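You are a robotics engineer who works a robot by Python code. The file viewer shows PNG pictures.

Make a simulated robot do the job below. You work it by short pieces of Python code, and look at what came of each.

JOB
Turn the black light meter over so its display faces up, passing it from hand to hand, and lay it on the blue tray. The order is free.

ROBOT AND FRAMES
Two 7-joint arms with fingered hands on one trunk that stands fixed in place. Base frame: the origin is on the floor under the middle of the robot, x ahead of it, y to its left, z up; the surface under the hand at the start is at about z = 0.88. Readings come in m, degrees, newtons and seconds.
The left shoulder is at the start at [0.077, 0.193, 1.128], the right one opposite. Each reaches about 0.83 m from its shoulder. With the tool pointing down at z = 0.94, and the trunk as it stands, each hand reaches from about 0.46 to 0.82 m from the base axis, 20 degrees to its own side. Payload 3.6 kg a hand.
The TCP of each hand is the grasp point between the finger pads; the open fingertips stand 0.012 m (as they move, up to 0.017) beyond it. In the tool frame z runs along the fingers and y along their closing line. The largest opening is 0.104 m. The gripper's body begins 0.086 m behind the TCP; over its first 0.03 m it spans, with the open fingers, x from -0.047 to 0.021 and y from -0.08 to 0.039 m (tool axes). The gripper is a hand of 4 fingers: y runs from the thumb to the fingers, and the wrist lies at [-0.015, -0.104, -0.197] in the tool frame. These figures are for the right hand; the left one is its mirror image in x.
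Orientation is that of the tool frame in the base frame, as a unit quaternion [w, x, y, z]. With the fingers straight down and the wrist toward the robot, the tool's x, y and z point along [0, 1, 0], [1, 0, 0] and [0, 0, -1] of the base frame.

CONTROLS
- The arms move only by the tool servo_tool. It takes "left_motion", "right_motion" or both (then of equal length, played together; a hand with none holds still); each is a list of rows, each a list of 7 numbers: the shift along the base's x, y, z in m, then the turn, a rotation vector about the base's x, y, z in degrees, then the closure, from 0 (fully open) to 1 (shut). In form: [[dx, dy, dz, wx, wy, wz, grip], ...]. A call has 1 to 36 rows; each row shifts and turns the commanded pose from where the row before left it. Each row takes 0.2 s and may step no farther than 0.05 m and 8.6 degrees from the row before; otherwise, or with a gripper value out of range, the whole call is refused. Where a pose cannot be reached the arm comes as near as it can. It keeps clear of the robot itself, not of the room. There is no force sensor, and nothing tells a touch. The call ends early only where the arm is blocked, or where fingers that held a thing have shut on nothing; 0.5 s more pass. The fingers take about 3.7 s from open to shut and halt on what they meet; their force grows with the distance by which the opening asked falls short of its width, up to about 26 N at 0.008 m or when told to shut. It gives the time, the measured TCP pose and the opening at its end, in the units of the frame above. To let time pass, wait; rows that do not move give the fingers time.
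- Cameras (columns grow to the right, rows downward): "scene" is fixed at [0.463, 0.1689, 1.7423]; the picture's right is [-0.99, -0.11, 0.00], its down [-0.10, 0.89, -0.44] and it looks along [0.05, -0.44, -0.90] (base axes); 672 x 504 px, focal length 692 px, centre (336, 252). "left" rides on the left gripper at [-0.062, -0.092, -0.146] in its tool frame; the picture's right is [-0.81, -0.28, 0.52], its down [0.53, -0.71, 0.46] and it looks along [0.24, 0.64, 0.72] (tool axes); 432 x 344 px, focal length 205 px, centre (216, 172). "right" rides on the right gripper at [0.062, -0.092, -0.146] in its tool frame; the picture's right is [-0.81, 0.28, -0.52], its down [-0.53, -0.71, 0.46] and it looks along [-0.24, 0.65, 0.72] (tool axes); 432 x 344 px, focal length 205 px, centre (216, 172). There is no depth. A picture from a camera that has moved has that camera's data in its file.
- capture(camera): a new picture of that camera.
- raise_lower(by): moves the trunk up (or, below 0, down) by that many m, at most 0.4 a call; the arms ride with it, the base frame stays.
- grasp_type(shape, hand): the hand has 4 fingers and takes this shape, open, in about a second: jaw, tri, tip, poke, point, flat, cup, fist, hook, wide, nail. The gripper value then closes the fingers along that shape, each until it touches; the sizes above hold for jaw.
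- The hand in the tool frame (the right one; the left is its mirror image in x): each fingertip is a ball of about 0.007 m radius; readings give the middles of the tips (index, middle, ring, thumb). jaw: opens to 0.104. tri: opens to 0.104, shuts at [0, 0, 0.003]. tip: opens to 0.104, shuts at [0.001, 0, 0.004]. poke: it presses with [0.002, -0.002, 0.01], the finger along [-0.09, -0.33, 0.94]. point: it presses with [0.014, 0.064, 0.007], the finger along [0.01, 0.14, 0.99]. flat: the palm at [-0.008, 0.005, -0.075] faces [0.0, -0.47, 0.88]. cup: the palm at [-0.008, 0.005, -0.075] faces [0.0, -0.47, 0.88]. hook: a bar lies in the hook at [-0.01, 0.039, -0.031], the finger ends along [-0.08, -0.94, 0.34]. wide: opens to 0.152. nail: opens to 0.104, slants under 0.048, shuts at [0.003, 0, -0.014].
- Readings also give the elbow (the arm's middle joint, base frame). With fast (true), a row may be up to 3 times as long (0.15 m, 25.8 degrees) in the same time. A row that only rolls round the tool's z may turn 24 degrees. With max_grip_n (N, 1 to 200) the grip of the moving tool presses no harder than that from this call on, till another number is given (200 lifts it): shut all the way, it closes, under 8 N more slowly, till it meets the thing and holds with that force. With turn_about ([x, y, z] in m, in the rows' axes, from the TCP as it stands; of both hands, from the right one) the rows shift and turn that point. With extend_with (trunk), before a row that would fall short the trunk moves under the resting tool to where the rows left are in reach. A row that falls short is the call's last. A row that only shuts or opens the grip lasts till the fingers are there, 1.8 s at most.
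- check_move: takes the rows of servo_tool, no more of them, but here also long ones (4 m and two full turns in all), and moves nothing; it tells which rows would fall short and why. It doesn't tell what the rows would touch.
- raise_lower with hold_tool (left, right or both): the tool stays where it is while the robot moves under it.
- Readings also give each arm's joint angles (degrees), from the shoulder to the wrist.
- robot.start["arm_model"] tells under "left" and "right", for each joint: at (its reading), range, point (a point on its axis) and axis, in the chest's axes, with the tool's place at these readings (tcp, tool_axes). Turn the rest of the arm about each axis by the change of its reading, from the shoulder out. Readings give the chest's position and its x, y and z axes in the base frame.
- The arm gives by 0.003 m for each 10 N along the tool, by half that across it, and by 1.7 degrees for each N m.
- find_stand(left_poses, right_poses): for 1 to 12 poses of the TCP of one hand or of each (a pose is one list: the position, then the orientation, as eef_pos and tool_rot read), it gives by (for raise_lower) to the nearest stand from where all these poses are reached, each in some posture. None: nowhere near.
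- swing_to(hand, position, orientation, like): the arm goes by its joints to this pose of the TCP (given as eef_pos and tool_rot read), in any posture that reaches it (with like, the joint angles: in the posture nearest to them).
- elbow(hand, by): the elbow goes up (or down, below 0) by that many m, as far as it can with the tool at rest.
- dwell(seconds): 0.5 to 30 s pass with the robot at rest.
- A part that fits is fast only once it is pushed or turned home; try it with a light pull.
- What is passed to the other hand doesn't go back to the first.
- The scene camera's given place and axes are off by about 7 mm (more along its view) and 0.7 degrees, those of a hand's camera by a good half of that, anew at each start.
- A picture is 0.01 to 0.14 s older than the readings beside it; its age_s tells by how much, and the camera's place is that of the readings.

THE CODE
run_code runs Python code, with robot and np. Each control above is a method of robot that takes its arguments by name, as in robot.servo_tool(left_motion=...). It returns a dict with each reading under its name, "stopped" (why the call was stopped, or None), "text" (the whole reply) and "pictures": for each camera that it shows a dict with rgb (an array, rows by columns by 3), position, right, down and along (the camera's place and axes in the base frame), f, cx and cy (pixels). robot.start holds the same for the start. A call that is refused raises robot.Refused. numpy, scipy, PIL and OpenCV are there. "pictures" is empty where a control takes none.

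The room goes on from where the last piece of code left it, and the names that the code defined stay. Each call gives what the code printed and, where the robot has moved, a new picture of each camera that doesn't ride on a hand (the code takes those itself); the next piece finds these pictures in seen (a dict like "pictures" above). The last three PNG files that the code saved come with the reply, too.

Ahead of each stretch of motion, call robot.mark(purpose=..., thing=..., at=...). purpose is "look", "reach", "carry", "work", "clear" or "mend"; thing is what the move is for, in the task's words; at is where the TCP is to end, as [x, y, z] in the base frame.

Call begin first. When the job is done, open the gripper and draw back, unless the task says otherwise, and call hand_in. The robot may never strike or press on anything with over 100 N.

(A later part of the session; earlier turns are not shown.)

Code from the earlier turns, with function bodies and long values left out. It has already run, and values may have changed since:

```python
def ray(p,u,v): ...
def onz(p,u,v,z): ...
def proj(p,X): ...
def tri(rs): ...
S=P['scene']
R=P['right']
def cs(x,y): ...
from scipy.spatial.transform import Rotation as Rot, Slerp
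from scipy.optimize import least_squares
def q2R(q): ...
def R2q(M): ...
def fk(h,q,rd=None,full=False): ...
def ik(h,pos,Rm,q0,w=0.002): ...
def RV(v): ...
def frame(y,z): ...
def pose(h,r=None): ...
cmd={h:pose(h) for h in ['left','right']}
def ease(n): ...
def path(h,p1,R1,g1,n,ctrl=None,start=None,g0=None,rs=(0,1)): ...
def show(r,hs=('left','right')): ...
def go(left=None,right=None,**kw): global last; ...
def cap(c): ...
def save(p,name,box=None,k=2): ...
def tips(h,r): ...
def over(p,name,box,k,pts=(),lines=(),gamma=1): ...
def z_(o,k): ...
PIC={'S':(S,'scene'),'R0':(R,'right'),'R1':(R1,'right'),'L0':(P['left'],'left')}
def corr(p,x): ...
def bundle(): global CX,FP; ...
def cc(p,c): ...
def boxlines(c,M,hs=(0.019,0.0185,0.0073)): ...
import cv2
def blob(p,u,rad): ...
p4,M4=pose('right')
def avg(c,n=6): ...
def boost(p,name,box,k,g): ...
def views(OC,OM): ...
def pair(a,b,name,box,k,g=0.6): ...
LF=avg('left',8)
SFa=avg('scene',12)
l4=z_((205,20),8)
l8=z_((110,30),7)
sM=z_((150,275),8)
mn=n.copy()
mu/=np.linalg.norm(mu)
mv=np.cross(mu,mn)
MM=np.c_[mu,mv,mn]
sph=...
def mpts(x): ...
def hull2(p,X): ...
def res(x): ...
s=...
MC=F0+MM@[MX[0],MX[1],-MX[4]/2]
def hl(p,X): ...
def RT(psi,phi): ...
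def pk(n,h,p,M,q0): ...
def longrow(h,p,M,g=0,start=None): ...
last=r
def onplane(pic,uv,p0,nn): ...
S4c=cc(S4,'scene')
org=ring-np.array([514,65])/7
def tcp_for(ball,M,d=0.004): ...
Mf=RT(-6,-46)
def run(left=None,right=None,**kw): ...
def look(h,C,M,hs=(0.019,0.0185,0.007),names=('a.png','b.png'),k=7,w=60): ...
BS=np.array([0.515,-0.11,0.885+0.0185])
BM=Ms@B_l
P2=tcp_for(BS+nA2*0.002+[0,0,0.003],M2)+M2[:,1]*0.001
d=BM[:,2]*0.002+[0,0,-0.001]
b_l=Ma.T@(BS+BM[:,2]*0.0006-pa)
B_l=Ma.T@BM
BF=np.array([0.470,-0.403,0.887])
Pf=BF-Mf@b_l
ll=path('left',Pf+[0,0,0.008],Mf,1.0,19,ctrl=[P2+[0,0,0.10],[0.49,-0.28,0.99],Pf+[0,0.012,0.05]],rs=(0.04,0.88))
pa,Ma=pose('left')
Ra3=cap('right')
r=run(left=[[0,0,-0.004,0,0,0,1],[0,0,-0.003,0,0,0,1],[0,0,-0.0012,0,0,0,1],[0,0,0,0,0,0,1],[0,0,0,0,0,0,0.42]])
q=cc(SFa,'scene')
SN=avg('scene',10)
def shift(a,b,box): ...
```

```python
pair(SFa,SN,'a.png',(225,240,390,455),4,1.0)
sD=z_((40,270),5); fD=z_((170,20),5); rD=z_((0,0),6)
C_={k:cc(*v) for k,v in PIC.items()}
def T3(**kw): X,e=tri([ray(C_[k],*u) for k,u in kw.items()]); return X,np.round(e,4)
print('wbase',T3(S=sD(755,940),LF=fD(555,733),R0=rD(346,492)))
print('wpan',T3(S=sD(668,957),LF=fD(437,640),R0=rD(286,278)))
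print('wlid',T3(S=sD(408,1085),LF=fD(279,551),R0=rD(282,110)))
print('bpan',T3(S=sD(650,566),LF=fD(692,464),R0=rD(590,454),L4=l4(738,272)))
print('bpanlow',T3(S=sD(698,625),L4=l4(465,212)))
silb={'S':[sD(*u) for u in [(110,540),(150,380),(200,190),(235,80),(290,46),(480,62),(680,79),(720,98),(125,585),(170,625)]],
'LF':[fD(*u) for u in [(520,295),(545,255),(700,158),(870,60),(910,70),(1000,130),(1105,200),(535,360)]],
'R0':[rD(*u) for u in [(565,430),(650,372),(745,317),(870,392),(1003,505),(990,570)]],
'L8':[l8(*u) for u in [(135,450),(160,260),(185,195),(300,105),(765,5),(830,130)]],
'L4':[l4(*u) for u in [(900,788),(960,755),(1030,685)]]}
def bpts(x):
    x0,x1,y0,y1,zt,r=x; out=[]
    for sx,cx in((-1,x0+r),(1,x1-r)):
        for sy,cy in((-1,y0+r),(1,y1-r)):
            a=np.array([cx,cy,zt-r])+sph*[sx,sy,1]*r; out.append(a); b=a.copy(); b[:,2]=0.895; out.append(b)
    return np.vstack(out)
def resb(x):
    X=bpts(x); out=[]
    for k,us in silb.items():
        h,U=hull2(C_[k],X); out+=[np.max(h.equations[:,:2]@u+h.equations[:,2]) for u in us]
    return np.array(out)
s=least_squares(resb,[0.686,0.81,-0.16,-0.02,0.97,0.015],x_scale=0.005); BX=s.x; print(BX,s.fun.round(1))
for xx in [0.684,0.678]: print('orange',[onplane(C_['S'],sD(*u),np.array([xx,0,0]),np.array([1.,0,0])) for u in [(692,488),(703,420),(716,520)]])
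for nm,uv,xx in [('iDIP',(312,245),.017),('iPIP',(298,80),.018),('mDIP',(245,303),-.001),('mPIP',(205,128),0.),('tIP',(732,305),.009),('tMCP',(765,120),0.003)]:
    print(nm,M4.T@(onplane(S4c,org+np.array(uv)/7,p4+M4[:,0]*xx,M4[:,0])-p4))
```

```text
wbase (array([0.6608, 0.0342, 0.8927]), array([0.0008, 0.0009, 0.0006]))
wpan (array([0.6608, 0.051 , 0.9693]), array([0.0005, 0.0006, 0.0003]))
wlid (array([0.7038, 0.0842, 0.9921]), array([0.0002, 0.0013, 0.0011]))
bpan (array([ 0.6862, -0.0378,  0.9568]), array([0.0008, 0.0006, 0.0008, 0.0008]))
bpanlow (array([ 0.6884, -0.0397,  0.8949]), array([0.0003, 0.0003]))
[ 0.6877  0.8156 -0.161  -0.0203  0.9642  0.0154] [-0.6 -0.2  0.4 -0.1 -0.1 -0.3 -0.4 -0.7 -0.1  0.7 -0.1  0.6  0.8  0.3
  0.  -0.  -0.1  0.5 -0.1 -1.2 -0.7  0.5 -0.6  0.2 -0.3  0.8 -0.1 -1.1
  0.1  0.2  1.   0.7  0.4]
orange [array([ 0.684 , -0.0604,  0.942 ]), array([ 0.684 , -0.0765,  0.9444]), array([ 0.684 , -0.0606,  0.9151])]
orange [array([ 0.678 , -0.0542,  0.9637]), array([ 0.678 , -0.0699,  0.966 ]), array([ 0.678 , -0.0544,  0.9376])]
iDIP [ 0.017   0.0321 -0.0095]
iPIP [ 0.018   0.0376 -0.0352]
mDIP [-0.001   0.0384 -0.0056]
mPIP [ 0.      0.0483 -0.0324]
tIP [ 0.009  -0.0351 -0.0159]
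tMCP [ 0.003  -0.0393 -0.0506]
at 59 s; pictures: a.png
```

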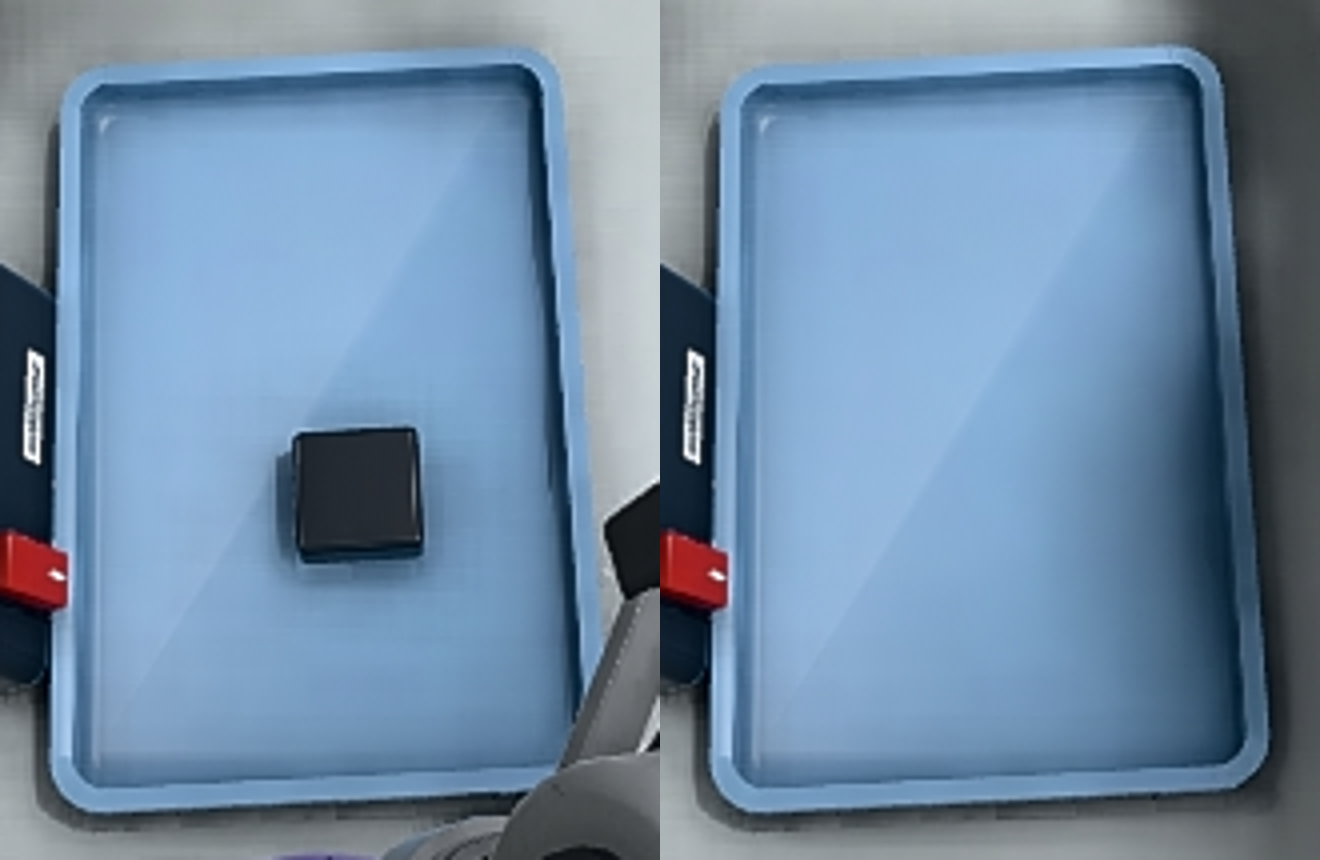

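```python
def seg(a,b,ra,rb=None,n=5):
    rb=ra if rb is None else rb
    return [[*(np.array(a)*(1-t)+np.array(b)*t),ra*(1-t)+rb*t] for t in np.linspace(0,1,n)]
def finger(ch,r=0.007):
    o=[]
    for a,b in zip(ch[:-1],ch[1:]): o+=seg(a,b,r)
    for j in ch[1:-1]: o+=[[j[0]+d,j[1],j[2],0.0078] for d in(-.004,.004)]
    return o
def body():   # right hand
    o=[]
    for x in(0.008,-0.005,-0.018,-0.031): o+=seg((x,0.026,-0.08),(x,-0.035,-0.118),0.014,0.016,7)
    o+=seg((-.015,-.06,-.138),(-.015,-.104,-.197),.036,.045)+[[.062,-.097,-.154,.024]]+seg((.062,-.097,-.154),(.02,-.075,-.15),.01)
    return o
def tri_model(d=0.):  # opening 0.037+2d
    o=finger([(.009,.0238+d,.0045),(.009,.032+.7*d,-.0095),(.009,.0376+.4*d,-.035),(.008,.027,-.075)])
    o+=finger([(-.009,.0243+d,.004),(-.009,.0384+.8*d,-.0056),(-.009,.0483+.45*d,-.0324),(-.01,.03,-.077)])
    o+=finger([(-.025,-.006,-.06),(-.027,-.008,-.046),(-.028,.018,-.038),(-.028,.025,-.078)])
    o+=finger([(0,-.0262-d,.003),(0,-.035-.7*d,-.016),(0,-.039,-.05)])+seg((0,-.039,-.055),(.006,-.032,-.09),.012,.017)
    return np.array(o+body())
def mir(A): B=A.copy(); B[:,0]*=-1; return B
def sdbox(X,lo,hi,r=0.):
    lo=np.array(lo);hi=np.array(hi); qq=np.abs(X-(lo+hi)/2)-((hi-lo)/2-r)
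    return np.linalg.norm(np.maximum(qq,0),axis=1)+np.minimum(qq.max(1),0)-r
HS=np.array([0.0645,0.0455,0.014])
TC=np.array([0.5407,-0.1206,0.889]); TM=RV([0,0,8])
def clear(A,p,M,sharp=0.):
    X=p+A[:,:3]@M.T; rr=A[:,3]; Xm=(X-MC)@MM
    return dict(bath=(sdbox(X,[.6865,-.161,.8],[.815,-.0203,.9645],sharp)-rr).min(),white=(sdbox(X,[.66,.034,.8],[.85,.3,.993])-rr).min(),
      wbtn=(sdbox(X,[.635,.055,.91],[.66,.25,.96])-rr).min(),osw=(sdbox(X,[.676,-.079,.91],[.69,-.058,.948])-rr).min(),
      meter=(sdbox(Xm,-HS,HS,.002)-rr).min(),rsw=(sdbox(Xm,[.023,-.035,0],[.046,-.003,.026])-rr).min(),tray=(sdbox((X-TC)@TM,[-.085,-.125,-.01],[.085,.125,.011])-rr).min())
print('switch top',[MM.T@(onplane(C_['S'],sM(*u),MC+mn*0.021,mn)-MC) for u in [(622,778),(608,910)]])
def gpose(u,v,beta,gam,off):
    b=np.radians(beta); M=frame(-mn,-(mu*np.sin(b)+mv*np.cos(b)))@RV([-gam,0,0])
    # (u,v): middle between the two finger tips; off: gap of finger tips to the back face
    return MC+mu*u+mv*v-mn*(0.014+0.007+off)-M@[0,.024,.004],M
AL=mir(tri_model())
for gam in [0,10,18]:
  for beta in [20,35,45,55]:
    for u,v in [(0.047,0.025),(0.047,0.015),(0.05,0.02)]:
        p,M=gpose(u,v,beta,gam,0.002); c0=clear(AL,p,M); c1=clear(AL,p,M,.015)
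        print(gam,beta,u,v,{k:round(x*1000) for k,x in c0.items()},'round',round(c1['bath']*1000))
```

```text
switch top [array([ 0.0263, -0.0011,  0.021 ]), array([0.047 , 0.0015, 0.021 ])]
0 20 0.047 0.025 {'bath': -12, 'white': -2, 'wbtn': 41, 'osw': 6, 'meter': 2, 'rsw': 22, 'tray': 53} round -10
0 20 0.047 0.015 {'bath': -15, 'white': -4, 'wbtn': 40, 'osw': 6, 'meter': 2, 'rsw': 12, 'tray': 43} round -11
0 20 0.05 0.02 {'bath': -13, 'white': -7, 'wbtn': 37, 'osw': 9, 'meter': 2, 'rsw': 17, 'tray': 48} round -10
0 35 0.047 0.025 {'bath': -12, 'white': -20, 'wbtn': 25, 'osw': 7, 'meter': 2, 'rsw': 22, 'tray': 53} round -10
0 35 0.047 0.015 {'bath': -10, 'white': -22, 'wbtn': 17, 'osw': 7, 'meter': 2, 'rsw': 12, 'tray': 43} round -7
0 35 0.05 0.02 {'bath': -10, 'white': -22, 'wbtn': 20, 'osw': 10, 'meter': 2, 'rsw': 17, 'tray': 48} round -8
0 45 0.047 0.025 {'bath': -10, 'white': -27, 'wbtn': 10, 'osw': 8, 'meter': 2, 'rsw': 22, 'tray': 53} round -9
0 45 0.047 0.015 {'bath': -9, 'white': -26, 'wbtn': 1, 'osw': 8, 'meter': 2, 'rsw': 12, 'tray': 43} round -6
0 45 0.05 0.02 {'bath': -8, 'white': -29, 'wbtn': 5, 'osw': 11, 'meter': 2, 'rsw': 17, 'tray': 48} round -7
0 55 0.047 0.025 {'bath': -9, 'white': -28, 'wbtn': -6, 'osw': 10, 'meter': 2, 'rsw': 22, 'tray': 53} round -8
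0 55 0.047 0.015 {'bath': -6, 'white': -24, 'wbtn': -13, 'osw': 9, 'meter': 2, 'rsw': 12, 'tray': 43} round -5
0 55 0.05 0.02 {'bath': -7, 'white': -27, 'wbtn': -11, 'osw': 12, 'meter': 2, 'rsw': 17, 'tray': 48} round -6
10 20 0.047 0.025 {'bath': -10, 'white': 3, 'wbtn': 41, 'osw': 6, 'meter': 2, 'rsw': 14, 'tray': 45} round -8
10 20 0.047 0.015 {'bath': -10, 'white': -2, 'wbtn': 38, 'osw': 6, 'meter': 2, 'rsw': 4, 'tray': 35} round -7
10 20 0.05 0.02 {'bath': -9, 'white': -2, 'wbtn': 38, 'osw': 9, 'meter': 2, 'rsw': 9, 'tray': 40} round -6
10 35 0.047 0.025 {'bath': -9, 'white': -17, 'wbtn': 23, 'osw': 7, 'meter': 2, 'rsw': 15, 'tray': 46} round -7
10 35 0.047 0.015 {'bath': -8, 'white': -17, 'wbtn': 15, 'osw': 7, 'meter': 2, 'rsw': 5, 'tray': 36} round -5
10 35 0.05 0.02 {'bath': -8, 'white': -20, 'wbtn': 17, 'osw': 10, 'meter': 2, 'rsw': 10, 'tray': 41} round -6
10 45 0.047 0.025 {'bath': -8, 'white': -20, 'wbtn': 8, 'osw': 8, 'meter': 2, 'rsw': 16, 'tray': 47} round -7
10 45 0.047 0.015 {'bath': -5, 'white': -17, 'wbtn': 0, 'osw': 8, 'meter': 2, 'rsw': 6, 'tray': 37} round -4
10 45 0.05 0.02 {'bath': -6, 'white': -18, 'wbtn': 2, 'osw': 11, 'meter': 2, 'rsw': 11, 'tray': 42} round -5
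10 55 0.047 0.025 {'bath': -7, 'white': -19, 'wbtn': -6, 'osw': 10, 'meter': 2, 'rsw': 17, 'tray': 48} round -6
10 55 0.047 0.015 {'bath': -4, 'white': -15, 'wbtn': -10, 'osw': 9, 'meter': 2, 'rsw': 7, 'tray': 38} round -3
10 55 0.05 0.02 {'bath': -5, 'white': -18, 'wbtn': -10, 'osw': 12, 'meter': 2, 'rsw': 12, 'tray': 43} round -3
18 20 0.047 0.025 {'bath': -8, 'white': 6, 'wbtn': 42, 'osw': 6, 'meter': 2, 'rsw': 7, 'tray': 38} round -6
18 20 0.047 0.015 {'bath': -5, 'white': 1, 'wbtn': 39, 'osw': 6, 'meter': 2, 'rsw': -3, 'tray': 29} round -3
18 20 0.05 0.02 {'bath': -6, 'white': 1, 'wbtn': 39, 'osw': 9, 'meter': 2, 'rsw': 2, 'tray': 33} round -4
18 35 0.047 0.025 {'bath': -7, 'white': -14, 'wbtn': 25, 'osw': 7, 'meter': 2, 'rsw': 9, 'tray': 40} round -5
18 35 0.047 0.015 {'bath': -5, 'white': -11, 'wbtn': 17, 'osw': 7, 'meter': 2, 'rsw': -1, 'tray': 30} round -3
18 35 0.05 0.02 {'bath': -5, 'white': -13, 'wbtn': 19, 'osw': 10, 'meter': 2, 'rsw': 4, 'tray': 35} round -4
18 45 0.047 0.025 {'bath': -6, 'white': -12, 'wbtn': 11, 'osw': 8, 'meter': 2, 'rsw': 11, 'tray': 42} round -5
18 45 0.047 0.015 {'bath': -2, 'white': -10, 'wbtn': 4, 'osw': 8, 'meter': 2, 'rsw': 1, 'tray': 32} round -2
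18 45 0.05 0.02 {'bath': -4, 'white': -12, 'wbtn': 5, 'osw': 11, 'meter': 2, 'rsw': 6, 'tray': 37} round -3
18 55 0.047 0.025 {'bath': -5, 'white': -11, 'wbtn': -2, 'osw': 10, 'meter': 2, 'rsw': 13, 'tray': 44} round -4
18 55 0.047 0.015 {'bath': -2, 'white': -9, 'wbtn': -4, 'osw': 9, 'meter': 2, 'rsw': 3, 'tray': 34} round -1
18 55 0.05 0.02 {'bath': -3, 'white': -11, 'wbtn': -6, 'osw': 12, 'meter': 2, 'rsw': 8, 'tray': 39} round -1
at 59 s; pictures: none, as the robot has not moved
```

```python
MC0=MC.copy(); MM0=MM.copy()
def slid(s):
    piv=MC0+MM0@[0,-.0365,-.005]; a=np.degrees(0.1275*s/0.067)
    Q=RV(MM0[:,0]*a); return piv+Q@(MC0-piv)+MM0[:,0]*s,Q@MM0
def setm(c,M):
    global MC,MM,mu,mv,mn
    MC=c;MM=M;mu,mv,mn=M.T
for s in [0.01,0.02,0.025,0.03,0.035,0.04,0.045]:
    setm(*slid(s)); best=[]
    for gam in [0,6,12]:
      for beta in [-25,-15,-8,0,8,15]:
        for u in [0.035,0.04,0.045]:
          for v in [0.02,0.025]:
            p,M=gpose(u,v,beta,gam,0.003); c0=clear(AL,p,M); c0.pop('meter')
            best.append((round(min(c0.values())*1000,1),gam,beta,u,v,{k:round(x*1000) for k,x in c0.items()},round(clear(AL,p,M,.015)['bath']*1000)))
    best.sort(key=lambda b:-b[0]); print(s,np.degrees(np.arcsin(mn[2])).round(1))
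    for g in (0,6,12): print('   ',[b for b in best if b[1]==g][0])
setm(MC0,MM0)
```

```text
0.01 23.3
    (np.float64(-13.2), 0, 15, 0.045, 0.025, {'bath': -13, 'white': -1, 'wbtn': 37, 'osw': 14, 'rsw': 22, 'tray': 53}, -11)
    (np.float64(-11.5), 6, 15, 0.045, 0.025, {'bath': -12, 'white': 2, 'wbtn': 37, 'osw': 14, 'rsw': 17, 'tray': 48}, -10)
    (np.float64(-9.7), 12, 15, 0.045, 0.025, {'bath': -10, 'white': 5, 'wbtn': 37, 'osw': 14, 'rsw': 12, 'tray': 43}, -9)
0.02 24.4
    (np.float64(-8.9), 0, 8, 0.045, 0.02, {'bath': -9, 'white': -2, 'wbtn': 32, 'osw': 23, 'rsw': 17, 'tray': 49}, -7)
    (np.float64(-8.2), 6, 15, 0.045, 0.02, {'bath': -8, 'white': -5, 'wbtn': 26, 'osw': 24, 'rsw': 12, 'tray': 44}, -5)
    (np.float64(-7.0), 12, 15, 0.045, 0.02, {'bath': -7, 'white': -3, 'wbtn': 26, 'osw': 24, 'rsw': 7, 'tray': 39}, -4)
0.025 24.9
    (np.float64(-7.6), 0, 15, 0.045, 0.025, {'bath': -8, 'white': -7, 'wbtn': 24, 'osw': 29, 'rsw': 22, 'tray': 54}, -4)
    (np.float64(-7.5), 6, 15, 0.045, 0.025, {'bath': -8, 'white': -4, 'wbtn': 23, 'osw': 29, 'rsw': 17, 'tray': 49}, -3)
    (np.float64(-6.7), 12, 8, 0.045, 0.02, {'bath': -7, 'white': 2, 'wbtn': 26, 'osw': 28, 'rsw': 7, 'tray': 39}, -2)
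0.03 25.5
    (np.float64(-4.5), 0, 8, 0.045, 0.025, {'bath': -5, 'white': -5, 'wbtn': 26, 'osw': 33, 'rsw': 22, 'tray': 54}, -1)
    (np.float64(-4.5), 6, 8, 0.045, 0.025, {'bath': -5, 'white': -4, 'wbtn': 25, 'osw': 33, 'rsw': 17, 'tray': 49}, 0)
    (np.float64(-4.6), 12, 8, 0.045, 0.02, {'bath': -5, 'white': -3, 'wbtn': 21, 'osw': 33, 'rsw': 7, 'tray': 39}, 1)
0.035 26.0
    (np.float64(-4.1), 0, 0, 0.045, 0.02, {'bath': -2, 'white': -4, 'wbtn': 27, 'osw': 36, 'rsw': 17, 'tray': 50}, 3)
    (np.float64(-3.5), 6, 0, 0.045, 0.02, {'bath': -2, 'white': -4, 'wbtn': 25, 'osw': 36, 'rsw': 12, 'tray': 44}, 3)
    (np.float64(-3.0), 12, 0, 0.045, 0.02, {'bath': -2, 'white': -3, 'wbtn': 24, 'osw': 36, 'rsw': 7, 'tray': 39}, 4)
0.04 26.6
    (np.float64(-3.3), 0, -8, 0.045, 0.02, {'bath': 0, 'white': -3, 'wbtn': 30, 'osw': 39, 'rsw': 17, 'tray': 50}, 1)
    (np.float64(-2.8), 6, -8, 0.045, 0.02, {'bath': -1, 'white': -3, 'wbtn': 28, 'osw': 39, 'rsw': 12, 'tray': 45}, 2)
    (np.float64(-2.4), 12, -8, 0.045, 0.02, {'bath': -1, 'white': -2, 'wbtn': 27, 'osw': 39, 'rsw': 7, 'tray': 40}, 3)
0.045 27.1
    (np.float64(-2.7), 0, -15, 0.045, 0.02, {'bath': 0, 'white': -3, 'wbtn': 33, 'osw': 40, 'rsw': 17, 'tray': 50}, 1)
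    (np.float64(-2.4), 6, -15, 0.045, 0.02, {'bath': 0, 'white': -2, 'wbtn': 31, 'osw': 39, 'rsw': 12, 'tray': 45}, 1)
    (np.float64(-2.2), 12, -15, 0.045, 0.02, {'bath': -1, 'white': -2, 'wbtn': 29, 'osw': 39, 'rsw': 7, 'tray': 40}, 2)
at 59 s; pictures: none, as the robot has not moved
```

```python
AR=tri_model()
for s in [0.0,0.03,0.035,0.04,0.045,0.05]:
    setm(*slid(s)); best=[]
    for gam in [0,6,12]:
      for beta in [-35,-25,-15,-8,0,8,15,25]:
        for u in [0.035,0.04,0.045]:
          for v in [0.02,0.025]:
            p,M=gpose(u,v,beta,gam,0.003); c0=clear(AR,p,M); cm=c0.pop('meter')
            if cm<0.001: continue
            best.append((round(min(c0.values())*1000,1),gam,beta,u,v,{k:round(x*1000) for k,x in c0.items()},round(clear(AR,p,M,.015)['bath']*1000)))
    best.sort(key=lambda b:-b[0]); print(s)
    for g in (0,6,12):
        b=[b for b in best if b[1]==g][0]; print('   ',b); 
    pk('    ik','right',*gpose(b[3],b[4],b[2],6,0.003),[90,20,-40,60,80,-80,20])
setm(MC0,MM0)
```

```text
0.0
    (np.float64(-18.7), 0, 25, 0.045, 0.025, {'bath': -19, 'white': 15, 'wbtn': 62, 'osw': 5, 'rsw': 22, 'tray': 53}, -19)
    (np.float64(-17.5), 6, 25, 0.045, 0.025, {'bath': -17, 'white': 17, 'wbtn': 61, 'osw': 5, 'rsw': 17, 'tray': 48}, -17)
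    (np.float64(-16.1), 12, 25, 0.045, 0.025, {'bath': -16, 'white': 20, 'wbtn': 60, 'osw': 5, 'rsw': 12, 'tray': 43}, -15)
    ik [125.   4. -91.  54.  64. -88.  29.] 0.0 27 [ 0.39 -0.18  1.15]
0.03
    (np.float64(-3.0), 0, 15, 0.045, 0.025, {'bath': -3, 'white': 2, 'wbtn': 44, 'osw': 35, 'rsw': 22, 'tray': 54}, -2)
    (np.float64(-2.7), 6, 15, 0.045, 0.025, {'bath': -3, 'white': 5, 'wbtn': 43, 'osw': 35, 'rsw': 17, 'tray': 49}, -1)
    (np.float64(-2.4), 12, 15, 0.045, 0.025, {'bath': -2, 'white': 8, 'wbtn': 42, 'osw': 35, 'rsw': 12, 'tray': 44}, -1)
    ik [124.  -1. -87.  43.  70. -86.  28.] 0.0 22 [ 0.39 -0.16  1.14]
0.035
    (np.float64(0.5), 0, 8, 0.045, 0.025, {'bath': 0, 'white': 6, 'wbtn': 41, 'osw': 37, 'rsw': 22, 'tray': 55}, 2)
    (np.float64(0.9), 6, 15, 0.045, 0.025, {'bath': 2, 'white': 1, 'wbtn': 38, 'osw': 40, 'rsw': 17, 'tray': 50}, 4)
    (np.float64(2.6), 12, 15, 0.045, 0.025, {'bath': 3, 'white': 3, 'wbtn': 38, 'osw': 40, 'rsw': 12, 'tray': 44}, 4)
    ik [124.  -2. -86.  40.  70. -86.  27.] 0.0 21 [ 0.39 -0.15  1.14]
0.04
    (np.float64(3.2), 0, 0, 0.045, 0.025, {'bath': 3, 'white': 7, 'wbtn': 38, 'osw': 33, 'rsw': 22, 'tray': 55}, 5)
    (np.float64(3.9), 6, 0, 0.045, 0.025, {'bath': 4, 'white': 8, 'wbtn': 38, 'osw': 33, 'rsw': 17, 'tray': 50}, 5)
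    (np.float64(3.9), 12, 0, 0.045, 0.025, {'bath': 4, 'white': 8, 'wbtn': 37, 'osw': 34, 'rsw': 12, 'tray': 44}, 6)
    ik [122.   4. -83.  44.  77. -83.  33.] 0.0 27 [ 0.39 -0.18  1.14]
0.045
    (np.float64(2.6), 0, 0, 0.04, 0.025, {'bath': 3, 'white': 7, 'wbtn': 38, 'osw': 33, 'rsw': 22, 'tray': 55}, 5)
    (np.float64(3.9), 6, 0, 0.04, 0.025, {'bath': 4, 'white': 8, 'wbtn': 38, 'osw': 33, 'rsw': 17, 'tray': 50}, 5)
    (np.float64(3.9), 12, 0, 0.04, 0.025, {'bath': 4, 'white': 8, 'wbtn': 38, 'osw': 33, 'rsw': 12, 'tray': 45}, 5)
    ik [123.   3. -82.  42.  77. -83.  32.] 0.0 26 [ 0.39 -0.18  1.14]
0.05
    (np.float64(2.1), 0, 0, 0.035, 0.025, {'bath': 2, 'white': 7, 'wbtn': 39, 'osw': 33, 'rsw': 22, 'tray': 55}, 5)
    (np.float64(3.3), 6, 0, 0.035, 0.025, {'bath': 3, 'white': 8, 'wbtn': 38, 'osw': 33, 'rsw': 17, 'tray': 50}, 5)
    (np.float64(4.0), 12, 0, 0.035, 0.025, {'bath': 4, 'white': 8, 'wbtn': 38, 'osw': 33, 'rsw': 12, 'tray': 45}, 5)
    ik [123.   2. -82.  41.  77. -83.  31.] 0.0 25 [ 0.39 -0.17  1.14]
at 59 s; pictures: none, as the robot has not moved
```

```python
def open_model(ring=False):
    o=finger([(.008,.059,.003),(.008,.057,-.013),(.008,.05,-.037),(.008,.03,-.075)])
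    o+=finger([(-.01,.059,.004),(-.01,.066,-.012),(-.01,.06,-.04),(-.01,.03,-.077)])
    o+=finger([(-.028,.06,0),(-.028,.06,-.017),(-.028,.052,-.042),(-.028,.025,-.078)]) if ring else finger([(-.025,-.006,-.055),(-.027,-.004,-.040),(-.028,.02,-.036),(-.028,.025,-.078)])
    o+=finger([(0,-.06,.002),(0,-.053,-.02),(0,-.04,-.05)])+seg((0,-.039,-.055),(.006,-.032,-.09),.012,.017)
    return np.array(o+body())
def hh(A,pa,Ma,B,pb,Mb):
    X=pa+A[:,:3]@Ma.T; Y=pb+B[:,:3]@Mb.T
    D=np.linalg.norm(X[:,None]-Y[None],axis=2)-A[:,3][:,None]-B[:,3][None]; i,j=np.unravel_index(D.argmin(),D.shape)
    return round(D.min()*1000,1),A[i,:3].round(3),B[j,:3].round(3)
setm(np.zeros(3),np.eye(3))
MM=np.eye(3)
print(np.linalg.det(MM0))
setm(*slid(0.043)); gp,gM=gpose(0.043,0.025,0,5,0.)
gpl=MM.T@(gp-MC); gMl=MM.T@gM
for opt,sg in((1,1),(2,-1)):
  for ring in(False,True):
    for u in [0,-.01,-.015,-.02,-.025]:
        Ml_=frame(mv*sg,-mn); pl_=MC+mu*u+mn*0.004
        print(opt,ring,u,hh(AR,gp,gM,mir(open_model(ring)),pl_,Ml_))
qg=ik('right',gp,gM,[120,4,-83,44,77,-83,33])[0]
ang=lambda A,B:np.degrees(Rot.from_matrix(A@B.T).magnitude())
out=[]
for yaw in [-30,-45,-60,-75,-90]:
  for lean in [25,45,65]:
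    for roll in [0,25]:
      Mm=RV([0,0,yaw])@RV([0,lean,0])@np.c_[[0,1,0],[0,0,1],[-1,0,0.]]; Mm=RV(-Mm[:,2]*roll)@Mm
      Cc=np.array([0.52,-0.08,1.04])
      qr,er,mr=ik('right',Cc+Mm@gpl,Mm@gMl,qg)
      Ml_=frame(Mm[:,1],-Mm[:,2]); ql,el,ml=ik('left',Cc+Mm@[-.02,0,.004],Ml_,[90,20,-60,100,60,-60,40])
      print(yaw,lean,roll,'R',qr.round(),round(er,2),round(mr),round(ang(Mm@gMl,gM)),'L',ql.round(),round(el,2),round(ml),round(ang(Ml_,RT(8,0))),round(ang(Ml_,RT(-82,0))),'wz',(Cc+Ml_@[.015,-.104,-.197]).round(2))
setm(MC0,MM0)
```

```text
-1.0000000000000007
1 False 0 (np.float64(-9.2), array([-0.031, -0.008, -0.046]), array([ 0.014,  0.066, -0.012]))
1 False -0.01 (np.float64(-5.6), array([-0.031, -0.008, -0.046]), array([ 0.014,  0.066, -0.012]))
1 False -0.015 (np.float64(-1.3), array([-0.031, -0.008, -0.046]), array([ 0.014,  0.066, -0.012]))
1 False -0.02 (np.float64(3.4), array([-0.031, -0.008, -0.046]), array([ 0.014,  0.066, -0.012]))
1 False -0.025 (np.float64(8.2), array([-0.031, -0.008, -0.046]), array([ 0.014,  0.066, -0.012]))
1 True 0 (np.float64(-9.2), array([-0.031, -0.008, -0.046]), array([ 0.014,  0.066, -0.012]))
1 True -0.01 (np.float64(-5.6), array([-0.031, -0.008, -0.046]), array([ 0.014,  0.066, -0.012]))
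1 True -0.015 (np.float64(-4.3), array([-0.028,  0.005, -0.042]), array([0.028, 0.06 , 0.   ]))
1 True -0.02 (np.float64(-2.3), array([-0.031, -0.008, -0.046]), array([ 0.032,  0.06 , -0.017]))
1 True -0.025 (np.float64(-1.4), array([-0.031, -0.008, -0.046]), array([ 0.032,  0.06 , -0.017]))
2 False 0 (np.float64(3.6), array([-0.032,  0.018, -0.038]), array([-0.   , -0.06 ,  0.002]))
2 False -0.01 (np.float64(10.9), array([-0.032,  0.018, -0.038]), array([-0.   , -0.06 ,  0.002]))
2 False -0.015 (np.float64(15.1), array([-0.032,  0.018, -0.038]), array([-0.   , -0.06 ,  0.002]))
2 False -0.02 (np.float64(19.4), array([-0.031, -0.008, -0.046]), array([-0.004, -0.053, -0.02 ]))
2 False -0.025 (np.float64(23.5), array([-0.031, -0.008, -0.046]), array([-0.004, -0.053, -0.02 ]))
2 True 0 (np.float64(3.6), array([-0.032,  0.018, -0.038]), array([-0.   , -0.06 ,  0.002]))
2 True -0.01 (np.float64(10.9), array([-0.032,  0.018, -0.038]), array([-0.   , -0.06 ,  0.002]))
2 True -0.015 (np.float64(15.1), array([-0.032,  0.018, -0.038]), array([-0.   , -0.06 ,  0.002]))
2 True -0.02 (np.float64(19.4), array([-0.031, -0.008, -0.046]), array([-0.004, -0.053, -0.02 ]))
2 True -0.025 (np.float64(23.5), array([-0.031, -0.008, -0.046]), array([-0.004, -0.053, -0.02 ]))
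-30 25 0 R [143.  22. -94.  83.  93. -97.  89.] 0.0 18 37 L [ 67.  20. -58. 130. -30. -52.  58.] 0.0 14 74 81 wz [0.33 0.04 1.03]
-30 25 25 R [135.  39. -80. 102.  84. -89. 108.] 0.0 26 53 L [ 71.  28. -56. 129. -10. -37.  32.] 0.0 15 88 70 wz [0.36 0.08 1.04]
-30 45 0 R [ 139.   19.  -94.   62.  107. -101.   75.] 0.0 14 41 L [ 90.  22. -64. 131.   2. -75.  59.] 0.0 13 58 68 wz [0.34 0.04 1.11]
-30 45 25 R [132.  37. -80.  85. 101. -89.  98.] 0.0 26 58 L [ 91.  30. -62. 129.  19. -57.  33.] 0.0 15 76 52 wz [0.37 0.07 1.12]
-30 65 0 R [ 133.    8.  -92.   30.  116. -113.   58.] 0.0 2 53 L [118.  23. -77. 122.  36. -77.  69.] 0.0 22 45 57 wz [0.37 0.02 1.17]
-30 65 25 R [128.  32. -80.  65. 115. -96.  89.] 0.0 19 69 L [111.  28. -68. 120.  49. -64.  34.] 0.0 24 67 37 wz [0.41 0.05 1.18]
-45 25 0 R [ 145.   21.  -97.   80.   95. -100.  102.] 0.0 15 52 L [ 67.  28. -52. 128. -10. -31.  53.] 0.0 16 82 74 wz [0.37 0.09 1.03]
-45 25 25 R [138.  37. -84. 104.  82. -93. 125.] 0.0 22 67 L [ 71.  33. -50. 123.  30. -18.   2.] 0.0 21 98 66 wz [0.41 0.11 1.04]
-45 45 0 R [ 139.   22.  -93.   65.  107. -100.   90.] 0.0 15 55 L [ 88.  30. -59. 129.  19. -53.  48.] 0.0 15 68 58 wz [0.38 0.08 1.11]
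-45 45 25 R [133.  40. -80.  91.  97. -89. 116.] 0.0 26 72 L [ 87.  33. -54. 124.  47. -41.   6.] 0.0 20 88 46 wz [0.42 0.1  1.12]
-45 65 0 R [ 133.   19.  -90.   46.  118. -106.   78.] 0.0 9 64 L [110.  28. -68. 120.  46. -65.  48.] 0.0 24 58 44 wz [0.41 0.06 1.17]
-45 65 25 R [126.  39. -77.  77. 111. -90. 107.] 0.0 25 81 L [106.  30. -61. 115.  66. -57.   9.] 0.0 29 81 28 wz [0.45 0.08 1.18]
-60 25 0 R [ 146.   20. -100.   78.   98. -102.  114.] 0.0 13 67 L [ 70.  34. -49. 121.  36. -13.  18.] 0.0 23 91 68 wz [0.42 0.12 1.03]
-60 25 25 R [142.  35. -88. 104.  83. -97. 141.] 0.0 18 81 L [ 63.  23. -32. 113.  96. -36. -65.] 0.0 31 109 65 wz [0.46 0.14 1.04]
-60 45 0 R [ 140.   25.  -93.   70.  107. -100.  106.] 0.0 15 69 L [ 86.  34. -52. 122.  49. -38.  20.] 0.0 22 80 50 wz [0.43 0.11 1.11]
-60 45 25 R [134.  42. -81.  97.  94. -90. 134.] 0.0 25 86 L [ 83.  31. -44. 113.  83. -44. -33.] 0.0 31 101 45 wz [0.47 0.12 1.12]
-60 65 0 R [ 131.   28.  -86.   59.  117. -100.   97.] 0.0 15 76 L [105.  30. -61. 115.  64. -56.  22.] 0.0 29 72 33 wz [0.44 0.08 1.17]
-60 65 25 R [125.  46. -75.  89. 107. -85. 126.] 0.0 30 94 L [102.  29. -56. 106.  87. -58. -19.] 0.0 38 96 25 wz [0.49 0.09 1.18]
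-75 25 0 R [ 148.   19. -103.   75.  102. -104.  127.] 0.0 11 82 L [ 61.  18. -27. 109.  99. -41. -48.] 0.0 35 102 65 wz [0.48 0.14 1.03]
-75 25 25 R [ 145.   32.  -93.  103.   86. -100.  157.] 0.0 15 95 L [ 66.  15. -23.  99. 110. -60. -78.] 0.0 38 121 67 wz [0.52 0.14 1.04]
-75 45 0 R [140.  29. -93.  75. 107. -99. 122.] 0.0 16 84 L [ 81.  29. -41. 111.  86. -44. -20.] 0.0 33 92 46 wz [0.48 0.13 1.11]
-75 45 25 R [136.  43. -83. 102.  92. -91. 152.] 0.0 20 100 L [ 82.  23. -36. 100. 103. -61. -57.] 0.0 44 114 48 wz [0.52 0.13 1.12]
-75 65 0 R [130.  36. -83.  72. 115. -95. 115.] 0.0 20 89 L [101.  29. -55. 106.  85. -56.  -6.] 0.0 38 86 26 wz [0.49 0.1  1.17]
-75 65 25 R [125.  51. -75. 100. 101. -81. 146.] 0.0 26 107 L [101.  25. -52.  95. 103. -67. -42.] 0.0 48 110 31 wz [0.53 0.09 1.18]
-90 25 0 R [ 149.   19. -105.   74.  106. -105.  140.] 0.0 10 97 L [ 67.  13. -22.  94. 113. -61. -59.] 0.0 36 113 65 wz [0.53 0.14 1.03]
-90 25 25 R [ 150.   28.  -99.  100.   91. -102.  171.] 0.0 1 110 L [ 75.  11. -24.  81. 122. -77. -86.] 0.0 34 133 72 wz [0.58 0.14 1.04]
-90 45 0 R [141.  33. -93.  80. 107. -98. 139.] 0.0 17 99 L [ 81.  21. -34.  97. 104. -62. -42.] 0.0 44 105 46 wz [0.53 0.13 1.11]
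-90 45 25 R [139.  42. -86. 106.  91. -94. 171.] 0.0 1 114 L [ 88.  18. -36.  84. 116. -76. -72.] 0.0 39 128 55 wz [0.58 0.12 1.12]
-90 65 0 R [129.  43. -81.  84. 111. -89. 134.] 0.0 26 103 L [100.  24. -51.  95. 101. -66. -30.] 0.0 47 100 26 wz [0.54 0.1  1.17]
-90 65 25 R [125.  54. -74. 109.  94. -81. 167.] 0.0 5 121 L [104.  20. -52.  81. 115. -79. -61.] 0.0 36 124 41 wz [0.58 0.08 1.18]
at 59 s; pictures: none, as the robot has not moved
```

```python
def arm_s(h,q):
    pts=fk(h,q,full=True)[2]; return np.array(seg(pts[3],pts[4],.05,.05,4)+seg(pts[4],pts[5],.06,.05,7))
res_=[]
for yaw in [-45,-70,-90,-110,-130]:
  for lean in [-20,0,20,40]:
    for roll in [-25,0,25,50]:
      Mm=RV([0,0,yaw])@RV([0,lean,0])@np.c_[[0,1,0],[0,0,1],[-1,0,0.]]; Mm=RV(-Mm[:,2]*roll)@Mm
      Cc=np.array([0.53,-0.08,1.02])
      qr,er,mr=ik('right',Cc+Mm@gpl,Mm@gMl,qg)
      Ml_=frame(-Mm[:,1],-Mm[:,2]); ql,el,ml=ik('left',Cc+Mm@[-.008,0,.004],Ml_,[95,30,-55,108,85,-63,140])
      d=hh(arm_s('left',ql),np.zeros(3),np.eye(3),arm_s('right',qr),np.zeros(3),np.eye(3))[0]
      if er<.01 and el<.01: print(yaw,lean,roll,'R',qr.round(),round(mr),round(ang(Mm@gMl,gM)),'L',ql.round(),round(ml),round(ang(Ml_,RT(8,0))),'d',d)
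print()
for tilt in [10,20]:
  for phi in [15,25]:
    for v in [-0.005,-0.012]:
      Mp=RV([0,0,7.3])@RV([0,-tilt,0])@RT(0,phi)
      worst={}
      for s in [0,0.02,0.043]:
        setm(*slid(s)); ball=MC0+MM0@[-.0645-.007+s,v,0.003]; pp=ball-Mp@[.009,.0238,.0045]
        for k,x in clear(AR,pp,Mp).items(): worst[k]=min(worst.get(k,1),x)
      print(tilt,phi,v,ball,{k:round(x*1000) for k,x in worst.items()})
setm(MC0,MM0)
```

```text
-45 -20 -25 R [ 146.  -10. -122.   72.   80. -114.  106.] 1 72 L [ 131.   37. -118.  124.  160.   26.  137.] 4 164 d 25.6
-45 -20 0 R [ 152.    5. -114.   99.   72. -108.  129.] 7 69 L [ 44.  -9. -23. 128.  20. -74. 164.] 8 150 d 43.4
-45 -20 25 R [ 145.   20. -105.  122.   51. -110.  145.] 5 74 L [ 40.  -9. -31. 128.  -3. -64. 155.] 14 138 d 43.4
-45 -20 50 R [ 109.   34.  -78.  140.    6. -115.  132.] 0 85 L [ 36.  -8. -37. 124. -27. -50. 149.] 15 127 d 43.4
-45 0 -25 R [ 146.   -4. -115.   66.   88. -110.   93.] 5 58 L [ 162.   21. -138.  121.  164.   12.  168.] 0 160 d 30.4
-45 0 0 R [ 148.   14. -105.   93.   79. -102.  117.] 13 58 L [  59.  -13.  -23.  125.   15. -104.  172.] 0 143 d 43.4
-45 0 25 R [ 141.   30.  -93.  116.   62. -101.  136.] 14 68 L [ 56. -10. -33. 127.  -2. -97. 158.] 13 127 d 43.4
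-45 0 50 R [ 117.   41.  -74.  135.   34. -103.  144.] 9 83 L [ 51.  -7. -41. 127. -20. -85. 144.] 16 113 d 43.4
-45 20 50 R [117.  47. -67. 127.  55. -91. 145.] 17 85 L [  66.  -11.  -40.  122.  -14. -113.  137.] 2 100 d 43.4
-70 -20 0 R [ 150.   -7. -122.   74.   87. -114.  133.] 1 88 L [ 57.   9. -20. 116.  62. -71. 153.] 19 138 d 43.4
-70 -20 25 R [ 154.    3. -117.  102.   75. -112.  161.] 3 93 L [ 50.   5. -22. 122.  42. -64. 139.] 22 127 d 43.4
-70 0 -25 R [ 142.  -15. -134.   35.  106. -115.   93.] 0 79 L [ 129.   39. -100.  105.  130.  -33.  167.] 5 143 d 30.5
-70 0 0 R [ 150.    5. -113.   76.   92. -108.  129.] 7 81 L [ 73.  12. -28. 115.  59. -89. 169.] 3 127 d 43.4
-70 0 25 R [ 150.   18. -105.  103.   76. -106.  157.] 9 90 L [ 65.   9. -28. 123.  39. -87. 150.] 21 113 d 43.4
-70 20 -25 R [ 140.   -5. -116.   35.  104. -115.   89.] 0 71 L [ 149.   26. -117.   97.  142.  -45.  172.] 0 137 d 26.0
-70 20 0 R [ 146.   16. -104.   75.   97. -103.  124.] 12 78 L [ 159.   22. -127.  106.  126.  -32.  172.] 0 118 d 43.3
-70 20 25 R [ 143.   30.  -94.  103.   80. -100.  153.] 15 90 L [ 91.  18. -47. 116.  52. -96. 166.] 6 100 d 43.4
-70 20 50 R [ 122.   35.  -74.  125.   52. -114.  172.] 0 106 L [ 81.  17. -46. 123.  32. -93. 145.] 21 85 d 43.5
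-70 40 -25 R [ 136.    1. -103.   30.  106. -115.   81.] 0 67 L [ 159.    9. -128.   82.  155.  -62.  172.] 0 132 d 17.6
-70 40 0 R [140.  25. -95.  72. 103. -99. 117.] 16 78 L [ 159.   12. -122.   92.  131.  -58.  172.] 0 110 d 43.3
-70 40 25 R [135.  40. -84. 101.  88. -91. 147.] 24 94 L [116.  17. -68. 103.  71. -99. 172.] 0 90 d 43.4
-70 40 50 R [ 113.   44.  -61.  123.   61. -102.  172.] 0 112 L [116.  21. -73. 113.  57. -93. 158.] 14 71 d 43.4
-90 -20 0 R [ 149.  -20. -143.   49.  109. -115.  130.] 0 105 L [ 81.  31. -48.  98. 108. -55. 130.] 42 129 d 43.4
-90 -20 25 R [ 154.   -7. -125.   82.   90. -115.  164.] 0 109 L [ 68.  26. -37. 107.  83. -50. 123.] 37 119 d 43.4
-90 0 0 R [ 149.   -0. -119.   61.  101. -114.  137.] 1 100 L [106.  35. -69.  99. 107. -57. 144.] 28 115 d 43.4
-90 0 25 R [ 154.    8. -114.   90.   91. -108.  169.] 3 108 L [ 82.  28. -43. 109.  74. -67. 137.] 35 103 d 43.4
-90 20 0 R [ 147.   15. -108.   71.  104. -106.  140.] 9 98 L [121.  29. -79.  95. 105. -71. 155.] 17 104 d 43.4
-90 20 25 R [ 149.   24. -102.   98.   89. -103.  171.] 1 109 L [106.  30. -64. 107.  79. -73. 146.] 26 88 d 43.4
-90 40 -25 R [ 136.    9. -104.   38.  113. -114.  103.] 1 86 L [136.  13. -95.  72. 125. -88. 167.] 5 115 d 38.2
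-90 40 0 R [141.  29. -97.  77. 105. -98. 138.] 17 98 L [134.  18. -89.  86. 106. -84. 158.] 14 94 d 43.4
-90 40 25 R [138.  39. -88. 104.  88. -95. 171.] 1 113 L [126.  23. -81.  99.  86. -82. 148.] 24 74 d 43.4
-110 -20 25 R [ 154.  -21. -145.   58.  113. -115.  160.] 0 126 L [ 78.  22. -38.  86. 109. -68.  97.] 45 114 d 43.4
-110 0 0 R [ 150.   -9. -138.   45.  123. -115.  142.] 0 119 L [105.  25. -63.  77. 117. -80. 118.] 35 105 d 43.4
-110 0 25 R [ 163.   -7. -137.   75.  118. -101.  172.] 0 126 L [ 95.  29. -55.  90. 104. -67. 106.] 48 96 d 43.4
-110 20 0 R [ 149.   14. -113.   67.  112. -108.  156.] 7 117 L [120.  23. -77.  78. 113. -83. 126.] 32 91 d 43.4
-110 40 -25 R [ 138.   18. -103.   50.  119. -109.  127.] 6 105 L [ 134.    7.  -93.   59.  123. -100.  143.] 15 98 d 43.4
-110 40 0 R [143.  32. -99.  83. 107. -97. 161.] 11 118 L [132.  16. -87.  77. 108. -89. 133.] 26 78 d 43.4
-130 20 0 R [ 152.   14. -120.   66.  123. -107.  172.] 0 137 L [123.  12. -80.  57. 119. -96.  99.] 19 80 d 43.4
-130 40 -25 R [ 139.   28. -101.   64.  122. -103.  151.] 12 125 L [ 134.   -2.  -95.   43.  120. -109.  117.] 6 82 d 43.4
-130 40 0 R [ 166.   25. -133.   88.  132.  -77.  172.] 0 138 L [132.  10. -88.  65. 110. -94. 107.] 21 64 d 43.4

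10 15 -0.005 [ 0.6489 -0.1155  0.9209] {'bath': 5, 'white': 141, 'wbtn': 162, 'osw': 34, 'meter': -1, 'rsw': 87, 'tray': 4}
10 15 -0.012 [ 0.6462 -0.1159  0.9145] {'bath': 8, 'white': 141, 'wbtn': 162, 'osw': 36, 'meter': -1, 'rsw': 87, 'tray': -2}
10 25 -0.005 [ 0.6489 -0.1155  0.9209] {'bath': 4, 'white': 143, 'wbtn': 164, 'osw': 36, 'meter': 0, 'rsw': 87, 'tray': 3}
10 25 -0.012 [ 0.6462 -0.1159  0.9145] {'bath': 7, 'white': 143, 'wbtn': 164, 'osw': 37, 'meter': 0, 'rsw': 87, 'tray': -4}
20 15 -0.005 [ 0.6489 -0.1155  0.9209] {'bath': 11, 'white': 141, 'wbtn': 162, 'osw': 36, 'meter': -1, 'rsw': 87, 'tray': -4}
20 15 -0.012 [ 0.6462 -0.1159  0.9145] {'bath': 14, 'white': 142, 'wbtn': 162, 'osw': 37, 'meter': -1, 'rsw': 87, 'tray': -10}
20 25 -0.005 [ 0.6489 -0.1155  0.9209] {'bath': 10, 'white': 143, 'wbtn': 164, 'osw': 38, 'meter': 0, 'rsw': 87, 'tray': -5}
20 25 -0.012 [ 0.6462 -0.1159  0.9145] {'bath': 13, 'white': 143, 'wbtn': 164, 'osw': 39, 'meter': 0, 'rsw': 87, 'tray': -12}
at 59 s; pictures: none, as the robot has not moved
```

```python
Mp=RV([0,0,-5])@RV([0,-14,0])@RT(0,20)
def pushp(s): return MC0+MM0@[-.0645-.007+s,0.0,0.002]-Mp@[.009,.0238,.0045]
for s in [-0.01,0,0.02,0.043]:
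    setm(*slid(max(s,0))); print({k:round(x*1000) for k,x in clear(AR,pushp(s),Mp).items()})
setm(MC0,MM0)
def meterM(yaw,lean,roll):
    Mm=RV([0,0,yaw])@RV([0,lean,0])@np.c_[[0,1,0],[0,0,1],[-1,0,0.]]; return RV(-Mm[:,2]*roll)@Mm
Mw=meterM(-88,15,12); LWM=frame(-Mw[:,1],-Mw[:,2]); LWp=np.array([0.50,0.15,1.05])
p0=cmd['left'][0]
ll=path('left',LWp,LWM,0.0,22,ctrl=[p0+[0,0.06,0.11],[0.49,-0.2,1.05]],rs=(0.12,1))
Pp=pushp(-0.010); print(Pp)
rr=[[0,0,0,0,0,0,0.]]*6+path('right',Pp,Mp,0.66,16,ctrl=[[0.56,-0.30,1.06],Pp+[-0.015,-0.02,0.06]],rs=(0,0.8))
def trace(h,rows):
    p,M=cmd[h]; o=[]
    for x in rows: p=p+np.array(x[:3]); M=RV(x[3:6])@M; o.append((p,M))
    return o
print([hh(open_model(),*a,mir(open_model()),*b)[0] for a,b in zip(trace('right',rr),trace('left',ll))])
print([round(1000*(sdbox(p+open_model()[:,:3]@M.T,[.665,-.39,.8],[.82,-.21,1.0])-open_model()[:,3]).min()) for p,M in trace('right',rr)])
print(robot.check_move(left_motion=ll,right_motion=rr)['text'])
setm(*slid(0.043)); gp,gM=gpose(0.043,0.025,0,5,0.003); setm(MC0,MM0)
rows=[];s0=cmd['right']
for a_ in [(Pp,Mp),(pushp(.043),Mp),(gp-gM[:,2]*0.05,gM),(gp,gM),(gp+[0,0,0.05],gM)]: rows.append(longrow('right',*a_,start=s0)); s0=a_
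print(robot.check_move(left_motion=[longrow('left',LWp,LWM)]+[[0]*7]*5,right_motion=[[0]*7]+rows)['text'])
```

```text
{'bath': 17, 'white': 195, 'wbtn': 216, 'osw': 83, 'meter': 10, 'rsw': 97, 'tray': 4}
{'bath': 15, 'white': 185, 'wbtn': 206, 'osw': 74, 'meter': 0, 'rsw': 87, 'tray': 4}
{'bath': 10, 'white': 165, 'wbtn': 186, 'osw': 55, 'meter': 0, 'rsw': 87, 'tray': 4}
{'bath': 13, 'white': 142, 'wbtn': 163, 'osw': 35, 'meter': 0, 'rsw': 87, 'tray': 4}
[ 0.6343 -0.1756  0.9206]
[np.float64(145.1), np.float64(152.6), np.float64(149.5), np.float64(150.1), np.float64(159.2), np.float64(175.8), np.float64(188.8), np.float64(197.1), np.float64(205.7), np.float64(214.5), np.float64(223.2), np.float64(231.8), np.float64(240.7), np.float64(250.4), np.float64(248.2), np.float64(238.9), np.float64(232.1), np.float64(230.4), np.float64(236.9), np.float64(245.4), np.float64(255.0), np.float64(264.1)]
[181, 181, 181, 181, 181, 181, 172, 159, 143, 125, 106, 90, 74, 56, 38, 19, 2, -11, -20, -16, -9, -5]
every row is in reach
left fingertips at the last pose, as now bent (base frame): [[0.508, 0.155, 1.014], [0.49, 0.194, 1.064], [0.473, 0.202, 1.066], [0.494, 0.137, 1.084]]
right fingertips at the last pose, as now bent (base frame): [[0.709, -0.182, 0.956], [0.71, -0.197, 0.95], [0.709, -0.215, 0.948], [0.549, -0.174, 0.915]]
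every row is in reach
left fingertips at the last pose, as now bent (base frame): [[0.508, 0.156, 1.014], [0.49, 0.194, 1.064], [0.473, 0.203, 1.066], [0.494, 0.137, 1.084]]
right fingertips at the last pose, as now bent (base frame): [[0.732, 0.017, 0.981], [0.735, 0.0, 0.98], [0.739, -0.017, 0.984], [0.582, -0.009, 1.044]]
at 59 s; pictures: scene
```

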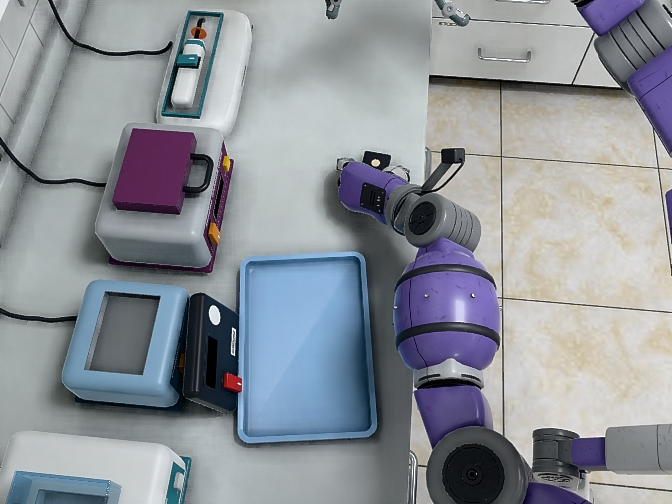

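```python
Pp=pushp(-0.010)+[0,0,0.002]
rr=[[0,0,0,0,0,0,0.] for _ in range(6)]+path('right',Pp,Mp,0.66,16,ctrl=[[0.53,-0.26,1.06],Pp+[-0.03,-0.005,0.06]],rs=(0,0.8))
for i,x in enumerate(rr): x[6]=min(0.66,0.66*(i+1)/13)
print([round(1000*(sdbox(p+AR[:,:3]@M.T,[.665,-.39,.8],[.82,-.21,1.0])-AR[:,3]).min()) for p,M in trace('right',rr)])
cl=[round(1000*min(clear(AR,p,M).values())) for p,M in trace('right',rr)]; print(cl); assert min(cl)>3
robot.mark(purpose='reach',thing='black light meter',at=list(map(float,Pp)))
robot.grasp_type(shape='tri',hand='right')
r=run(left=ll,right=rr)
def lookm(cams,C=None,M=None,w=(95,95,95),k=5,ctr=None):
    C=MC if C is None else C; M=MM if M is None else M; out={}
    for c,nm,ww in zip(cams,('a.png','b.png','c.png'),w):
        p=cap(c); out[c]=p; q=cc(p,c); u=proj(q,C if ctr is None else ctr).astype(int)
        pts=[t for t in tips('left',last)+tips('right',last) if (t-q['position'])@q['along']>0.02]
        L=boxlines(C,M,HS); D=[C+M@FL[n] for n in ['d_tl','d_tr','d_br','d_bl']]; L+=[(D[i],D[(i+1)%4]) for i in range(4)]
        over(q,nm,(u[0]-ww,u[1]-ww,u[0]+ww,u[1]+ww),int(round(475/ww)),pts,L,gamma=0.7); print(c,(u[0]-ww,u[1]-ww),int(round(475/ww)))
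    return out
FL={n:MM0.T@(FP[n]-MC0) for n in ['d_tl','d_tr','d_br','d_bl','l_tl','l_tr','l_br','l_bl','disc','rsw']}
V1=lookm(['right','scene']); print([MM.T@(t-MC) for t in tips('right',last)])
pair(S,V1['scene'],'c.png',(340,125,420,200),6,1)
```

```text
[203, 203, 203, 203, 203, 203, 194, 183, 170, 154, 139, 126, 112, 96, 78, 59, 41, 25, 9, -1, -2, 0]
[277, 277, 277, 277, 277, 277, 268, 255, 240, 220, 198, 175, 153, 133, 114, 98, 81, 57, 34, 17, 11, 6]
t 64.5 stopped None
left [0.4997, 0.1512, 1.0498] [0.074, 0.068, 0.79, -0.605] open 0.1002 [[0.0007, 0.0579, 0.0015], [0.0083, -0.0032, -0.0476], [0.0249, -0.0067, -0.0552], [-0.0007, -0.0599, 0.0014]] [105.4, 64.9, -57.3, 106.7, 111.7, -77.5, 126.1] [0.2309, 0.4643, 1.1036]
right [0.6321, -0.1748, 0.924] [-0.026, 0.706, 0.676, 0.208] open 0.0347 [[0.0087, 0.0246, 0.0039], [-0.009, 0.0248, 0.003], [-0.025, -0.0074, -0.0556], [0.0001, -0.0246, 0.0028]] [71.4, 40.5, -30.2, 105.4, 37.6, -66.1, 46.1] [0.2544, -0.3826, 0.9573]
right (np.int64(28), np.int64(70)) 5
scene (np.int64(118), np.int64(258)) 5
[array([-0.081 ,  0.0032,  0.005 ]), array([-0.0979, -0.0022,  0.0051]), array([-0.1228,  0.0163,  0.0665]), array([-0.0792, -0.0277,  0.0441])]
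at 64 s; pictures: scene, a.png, b.png, c.png
```

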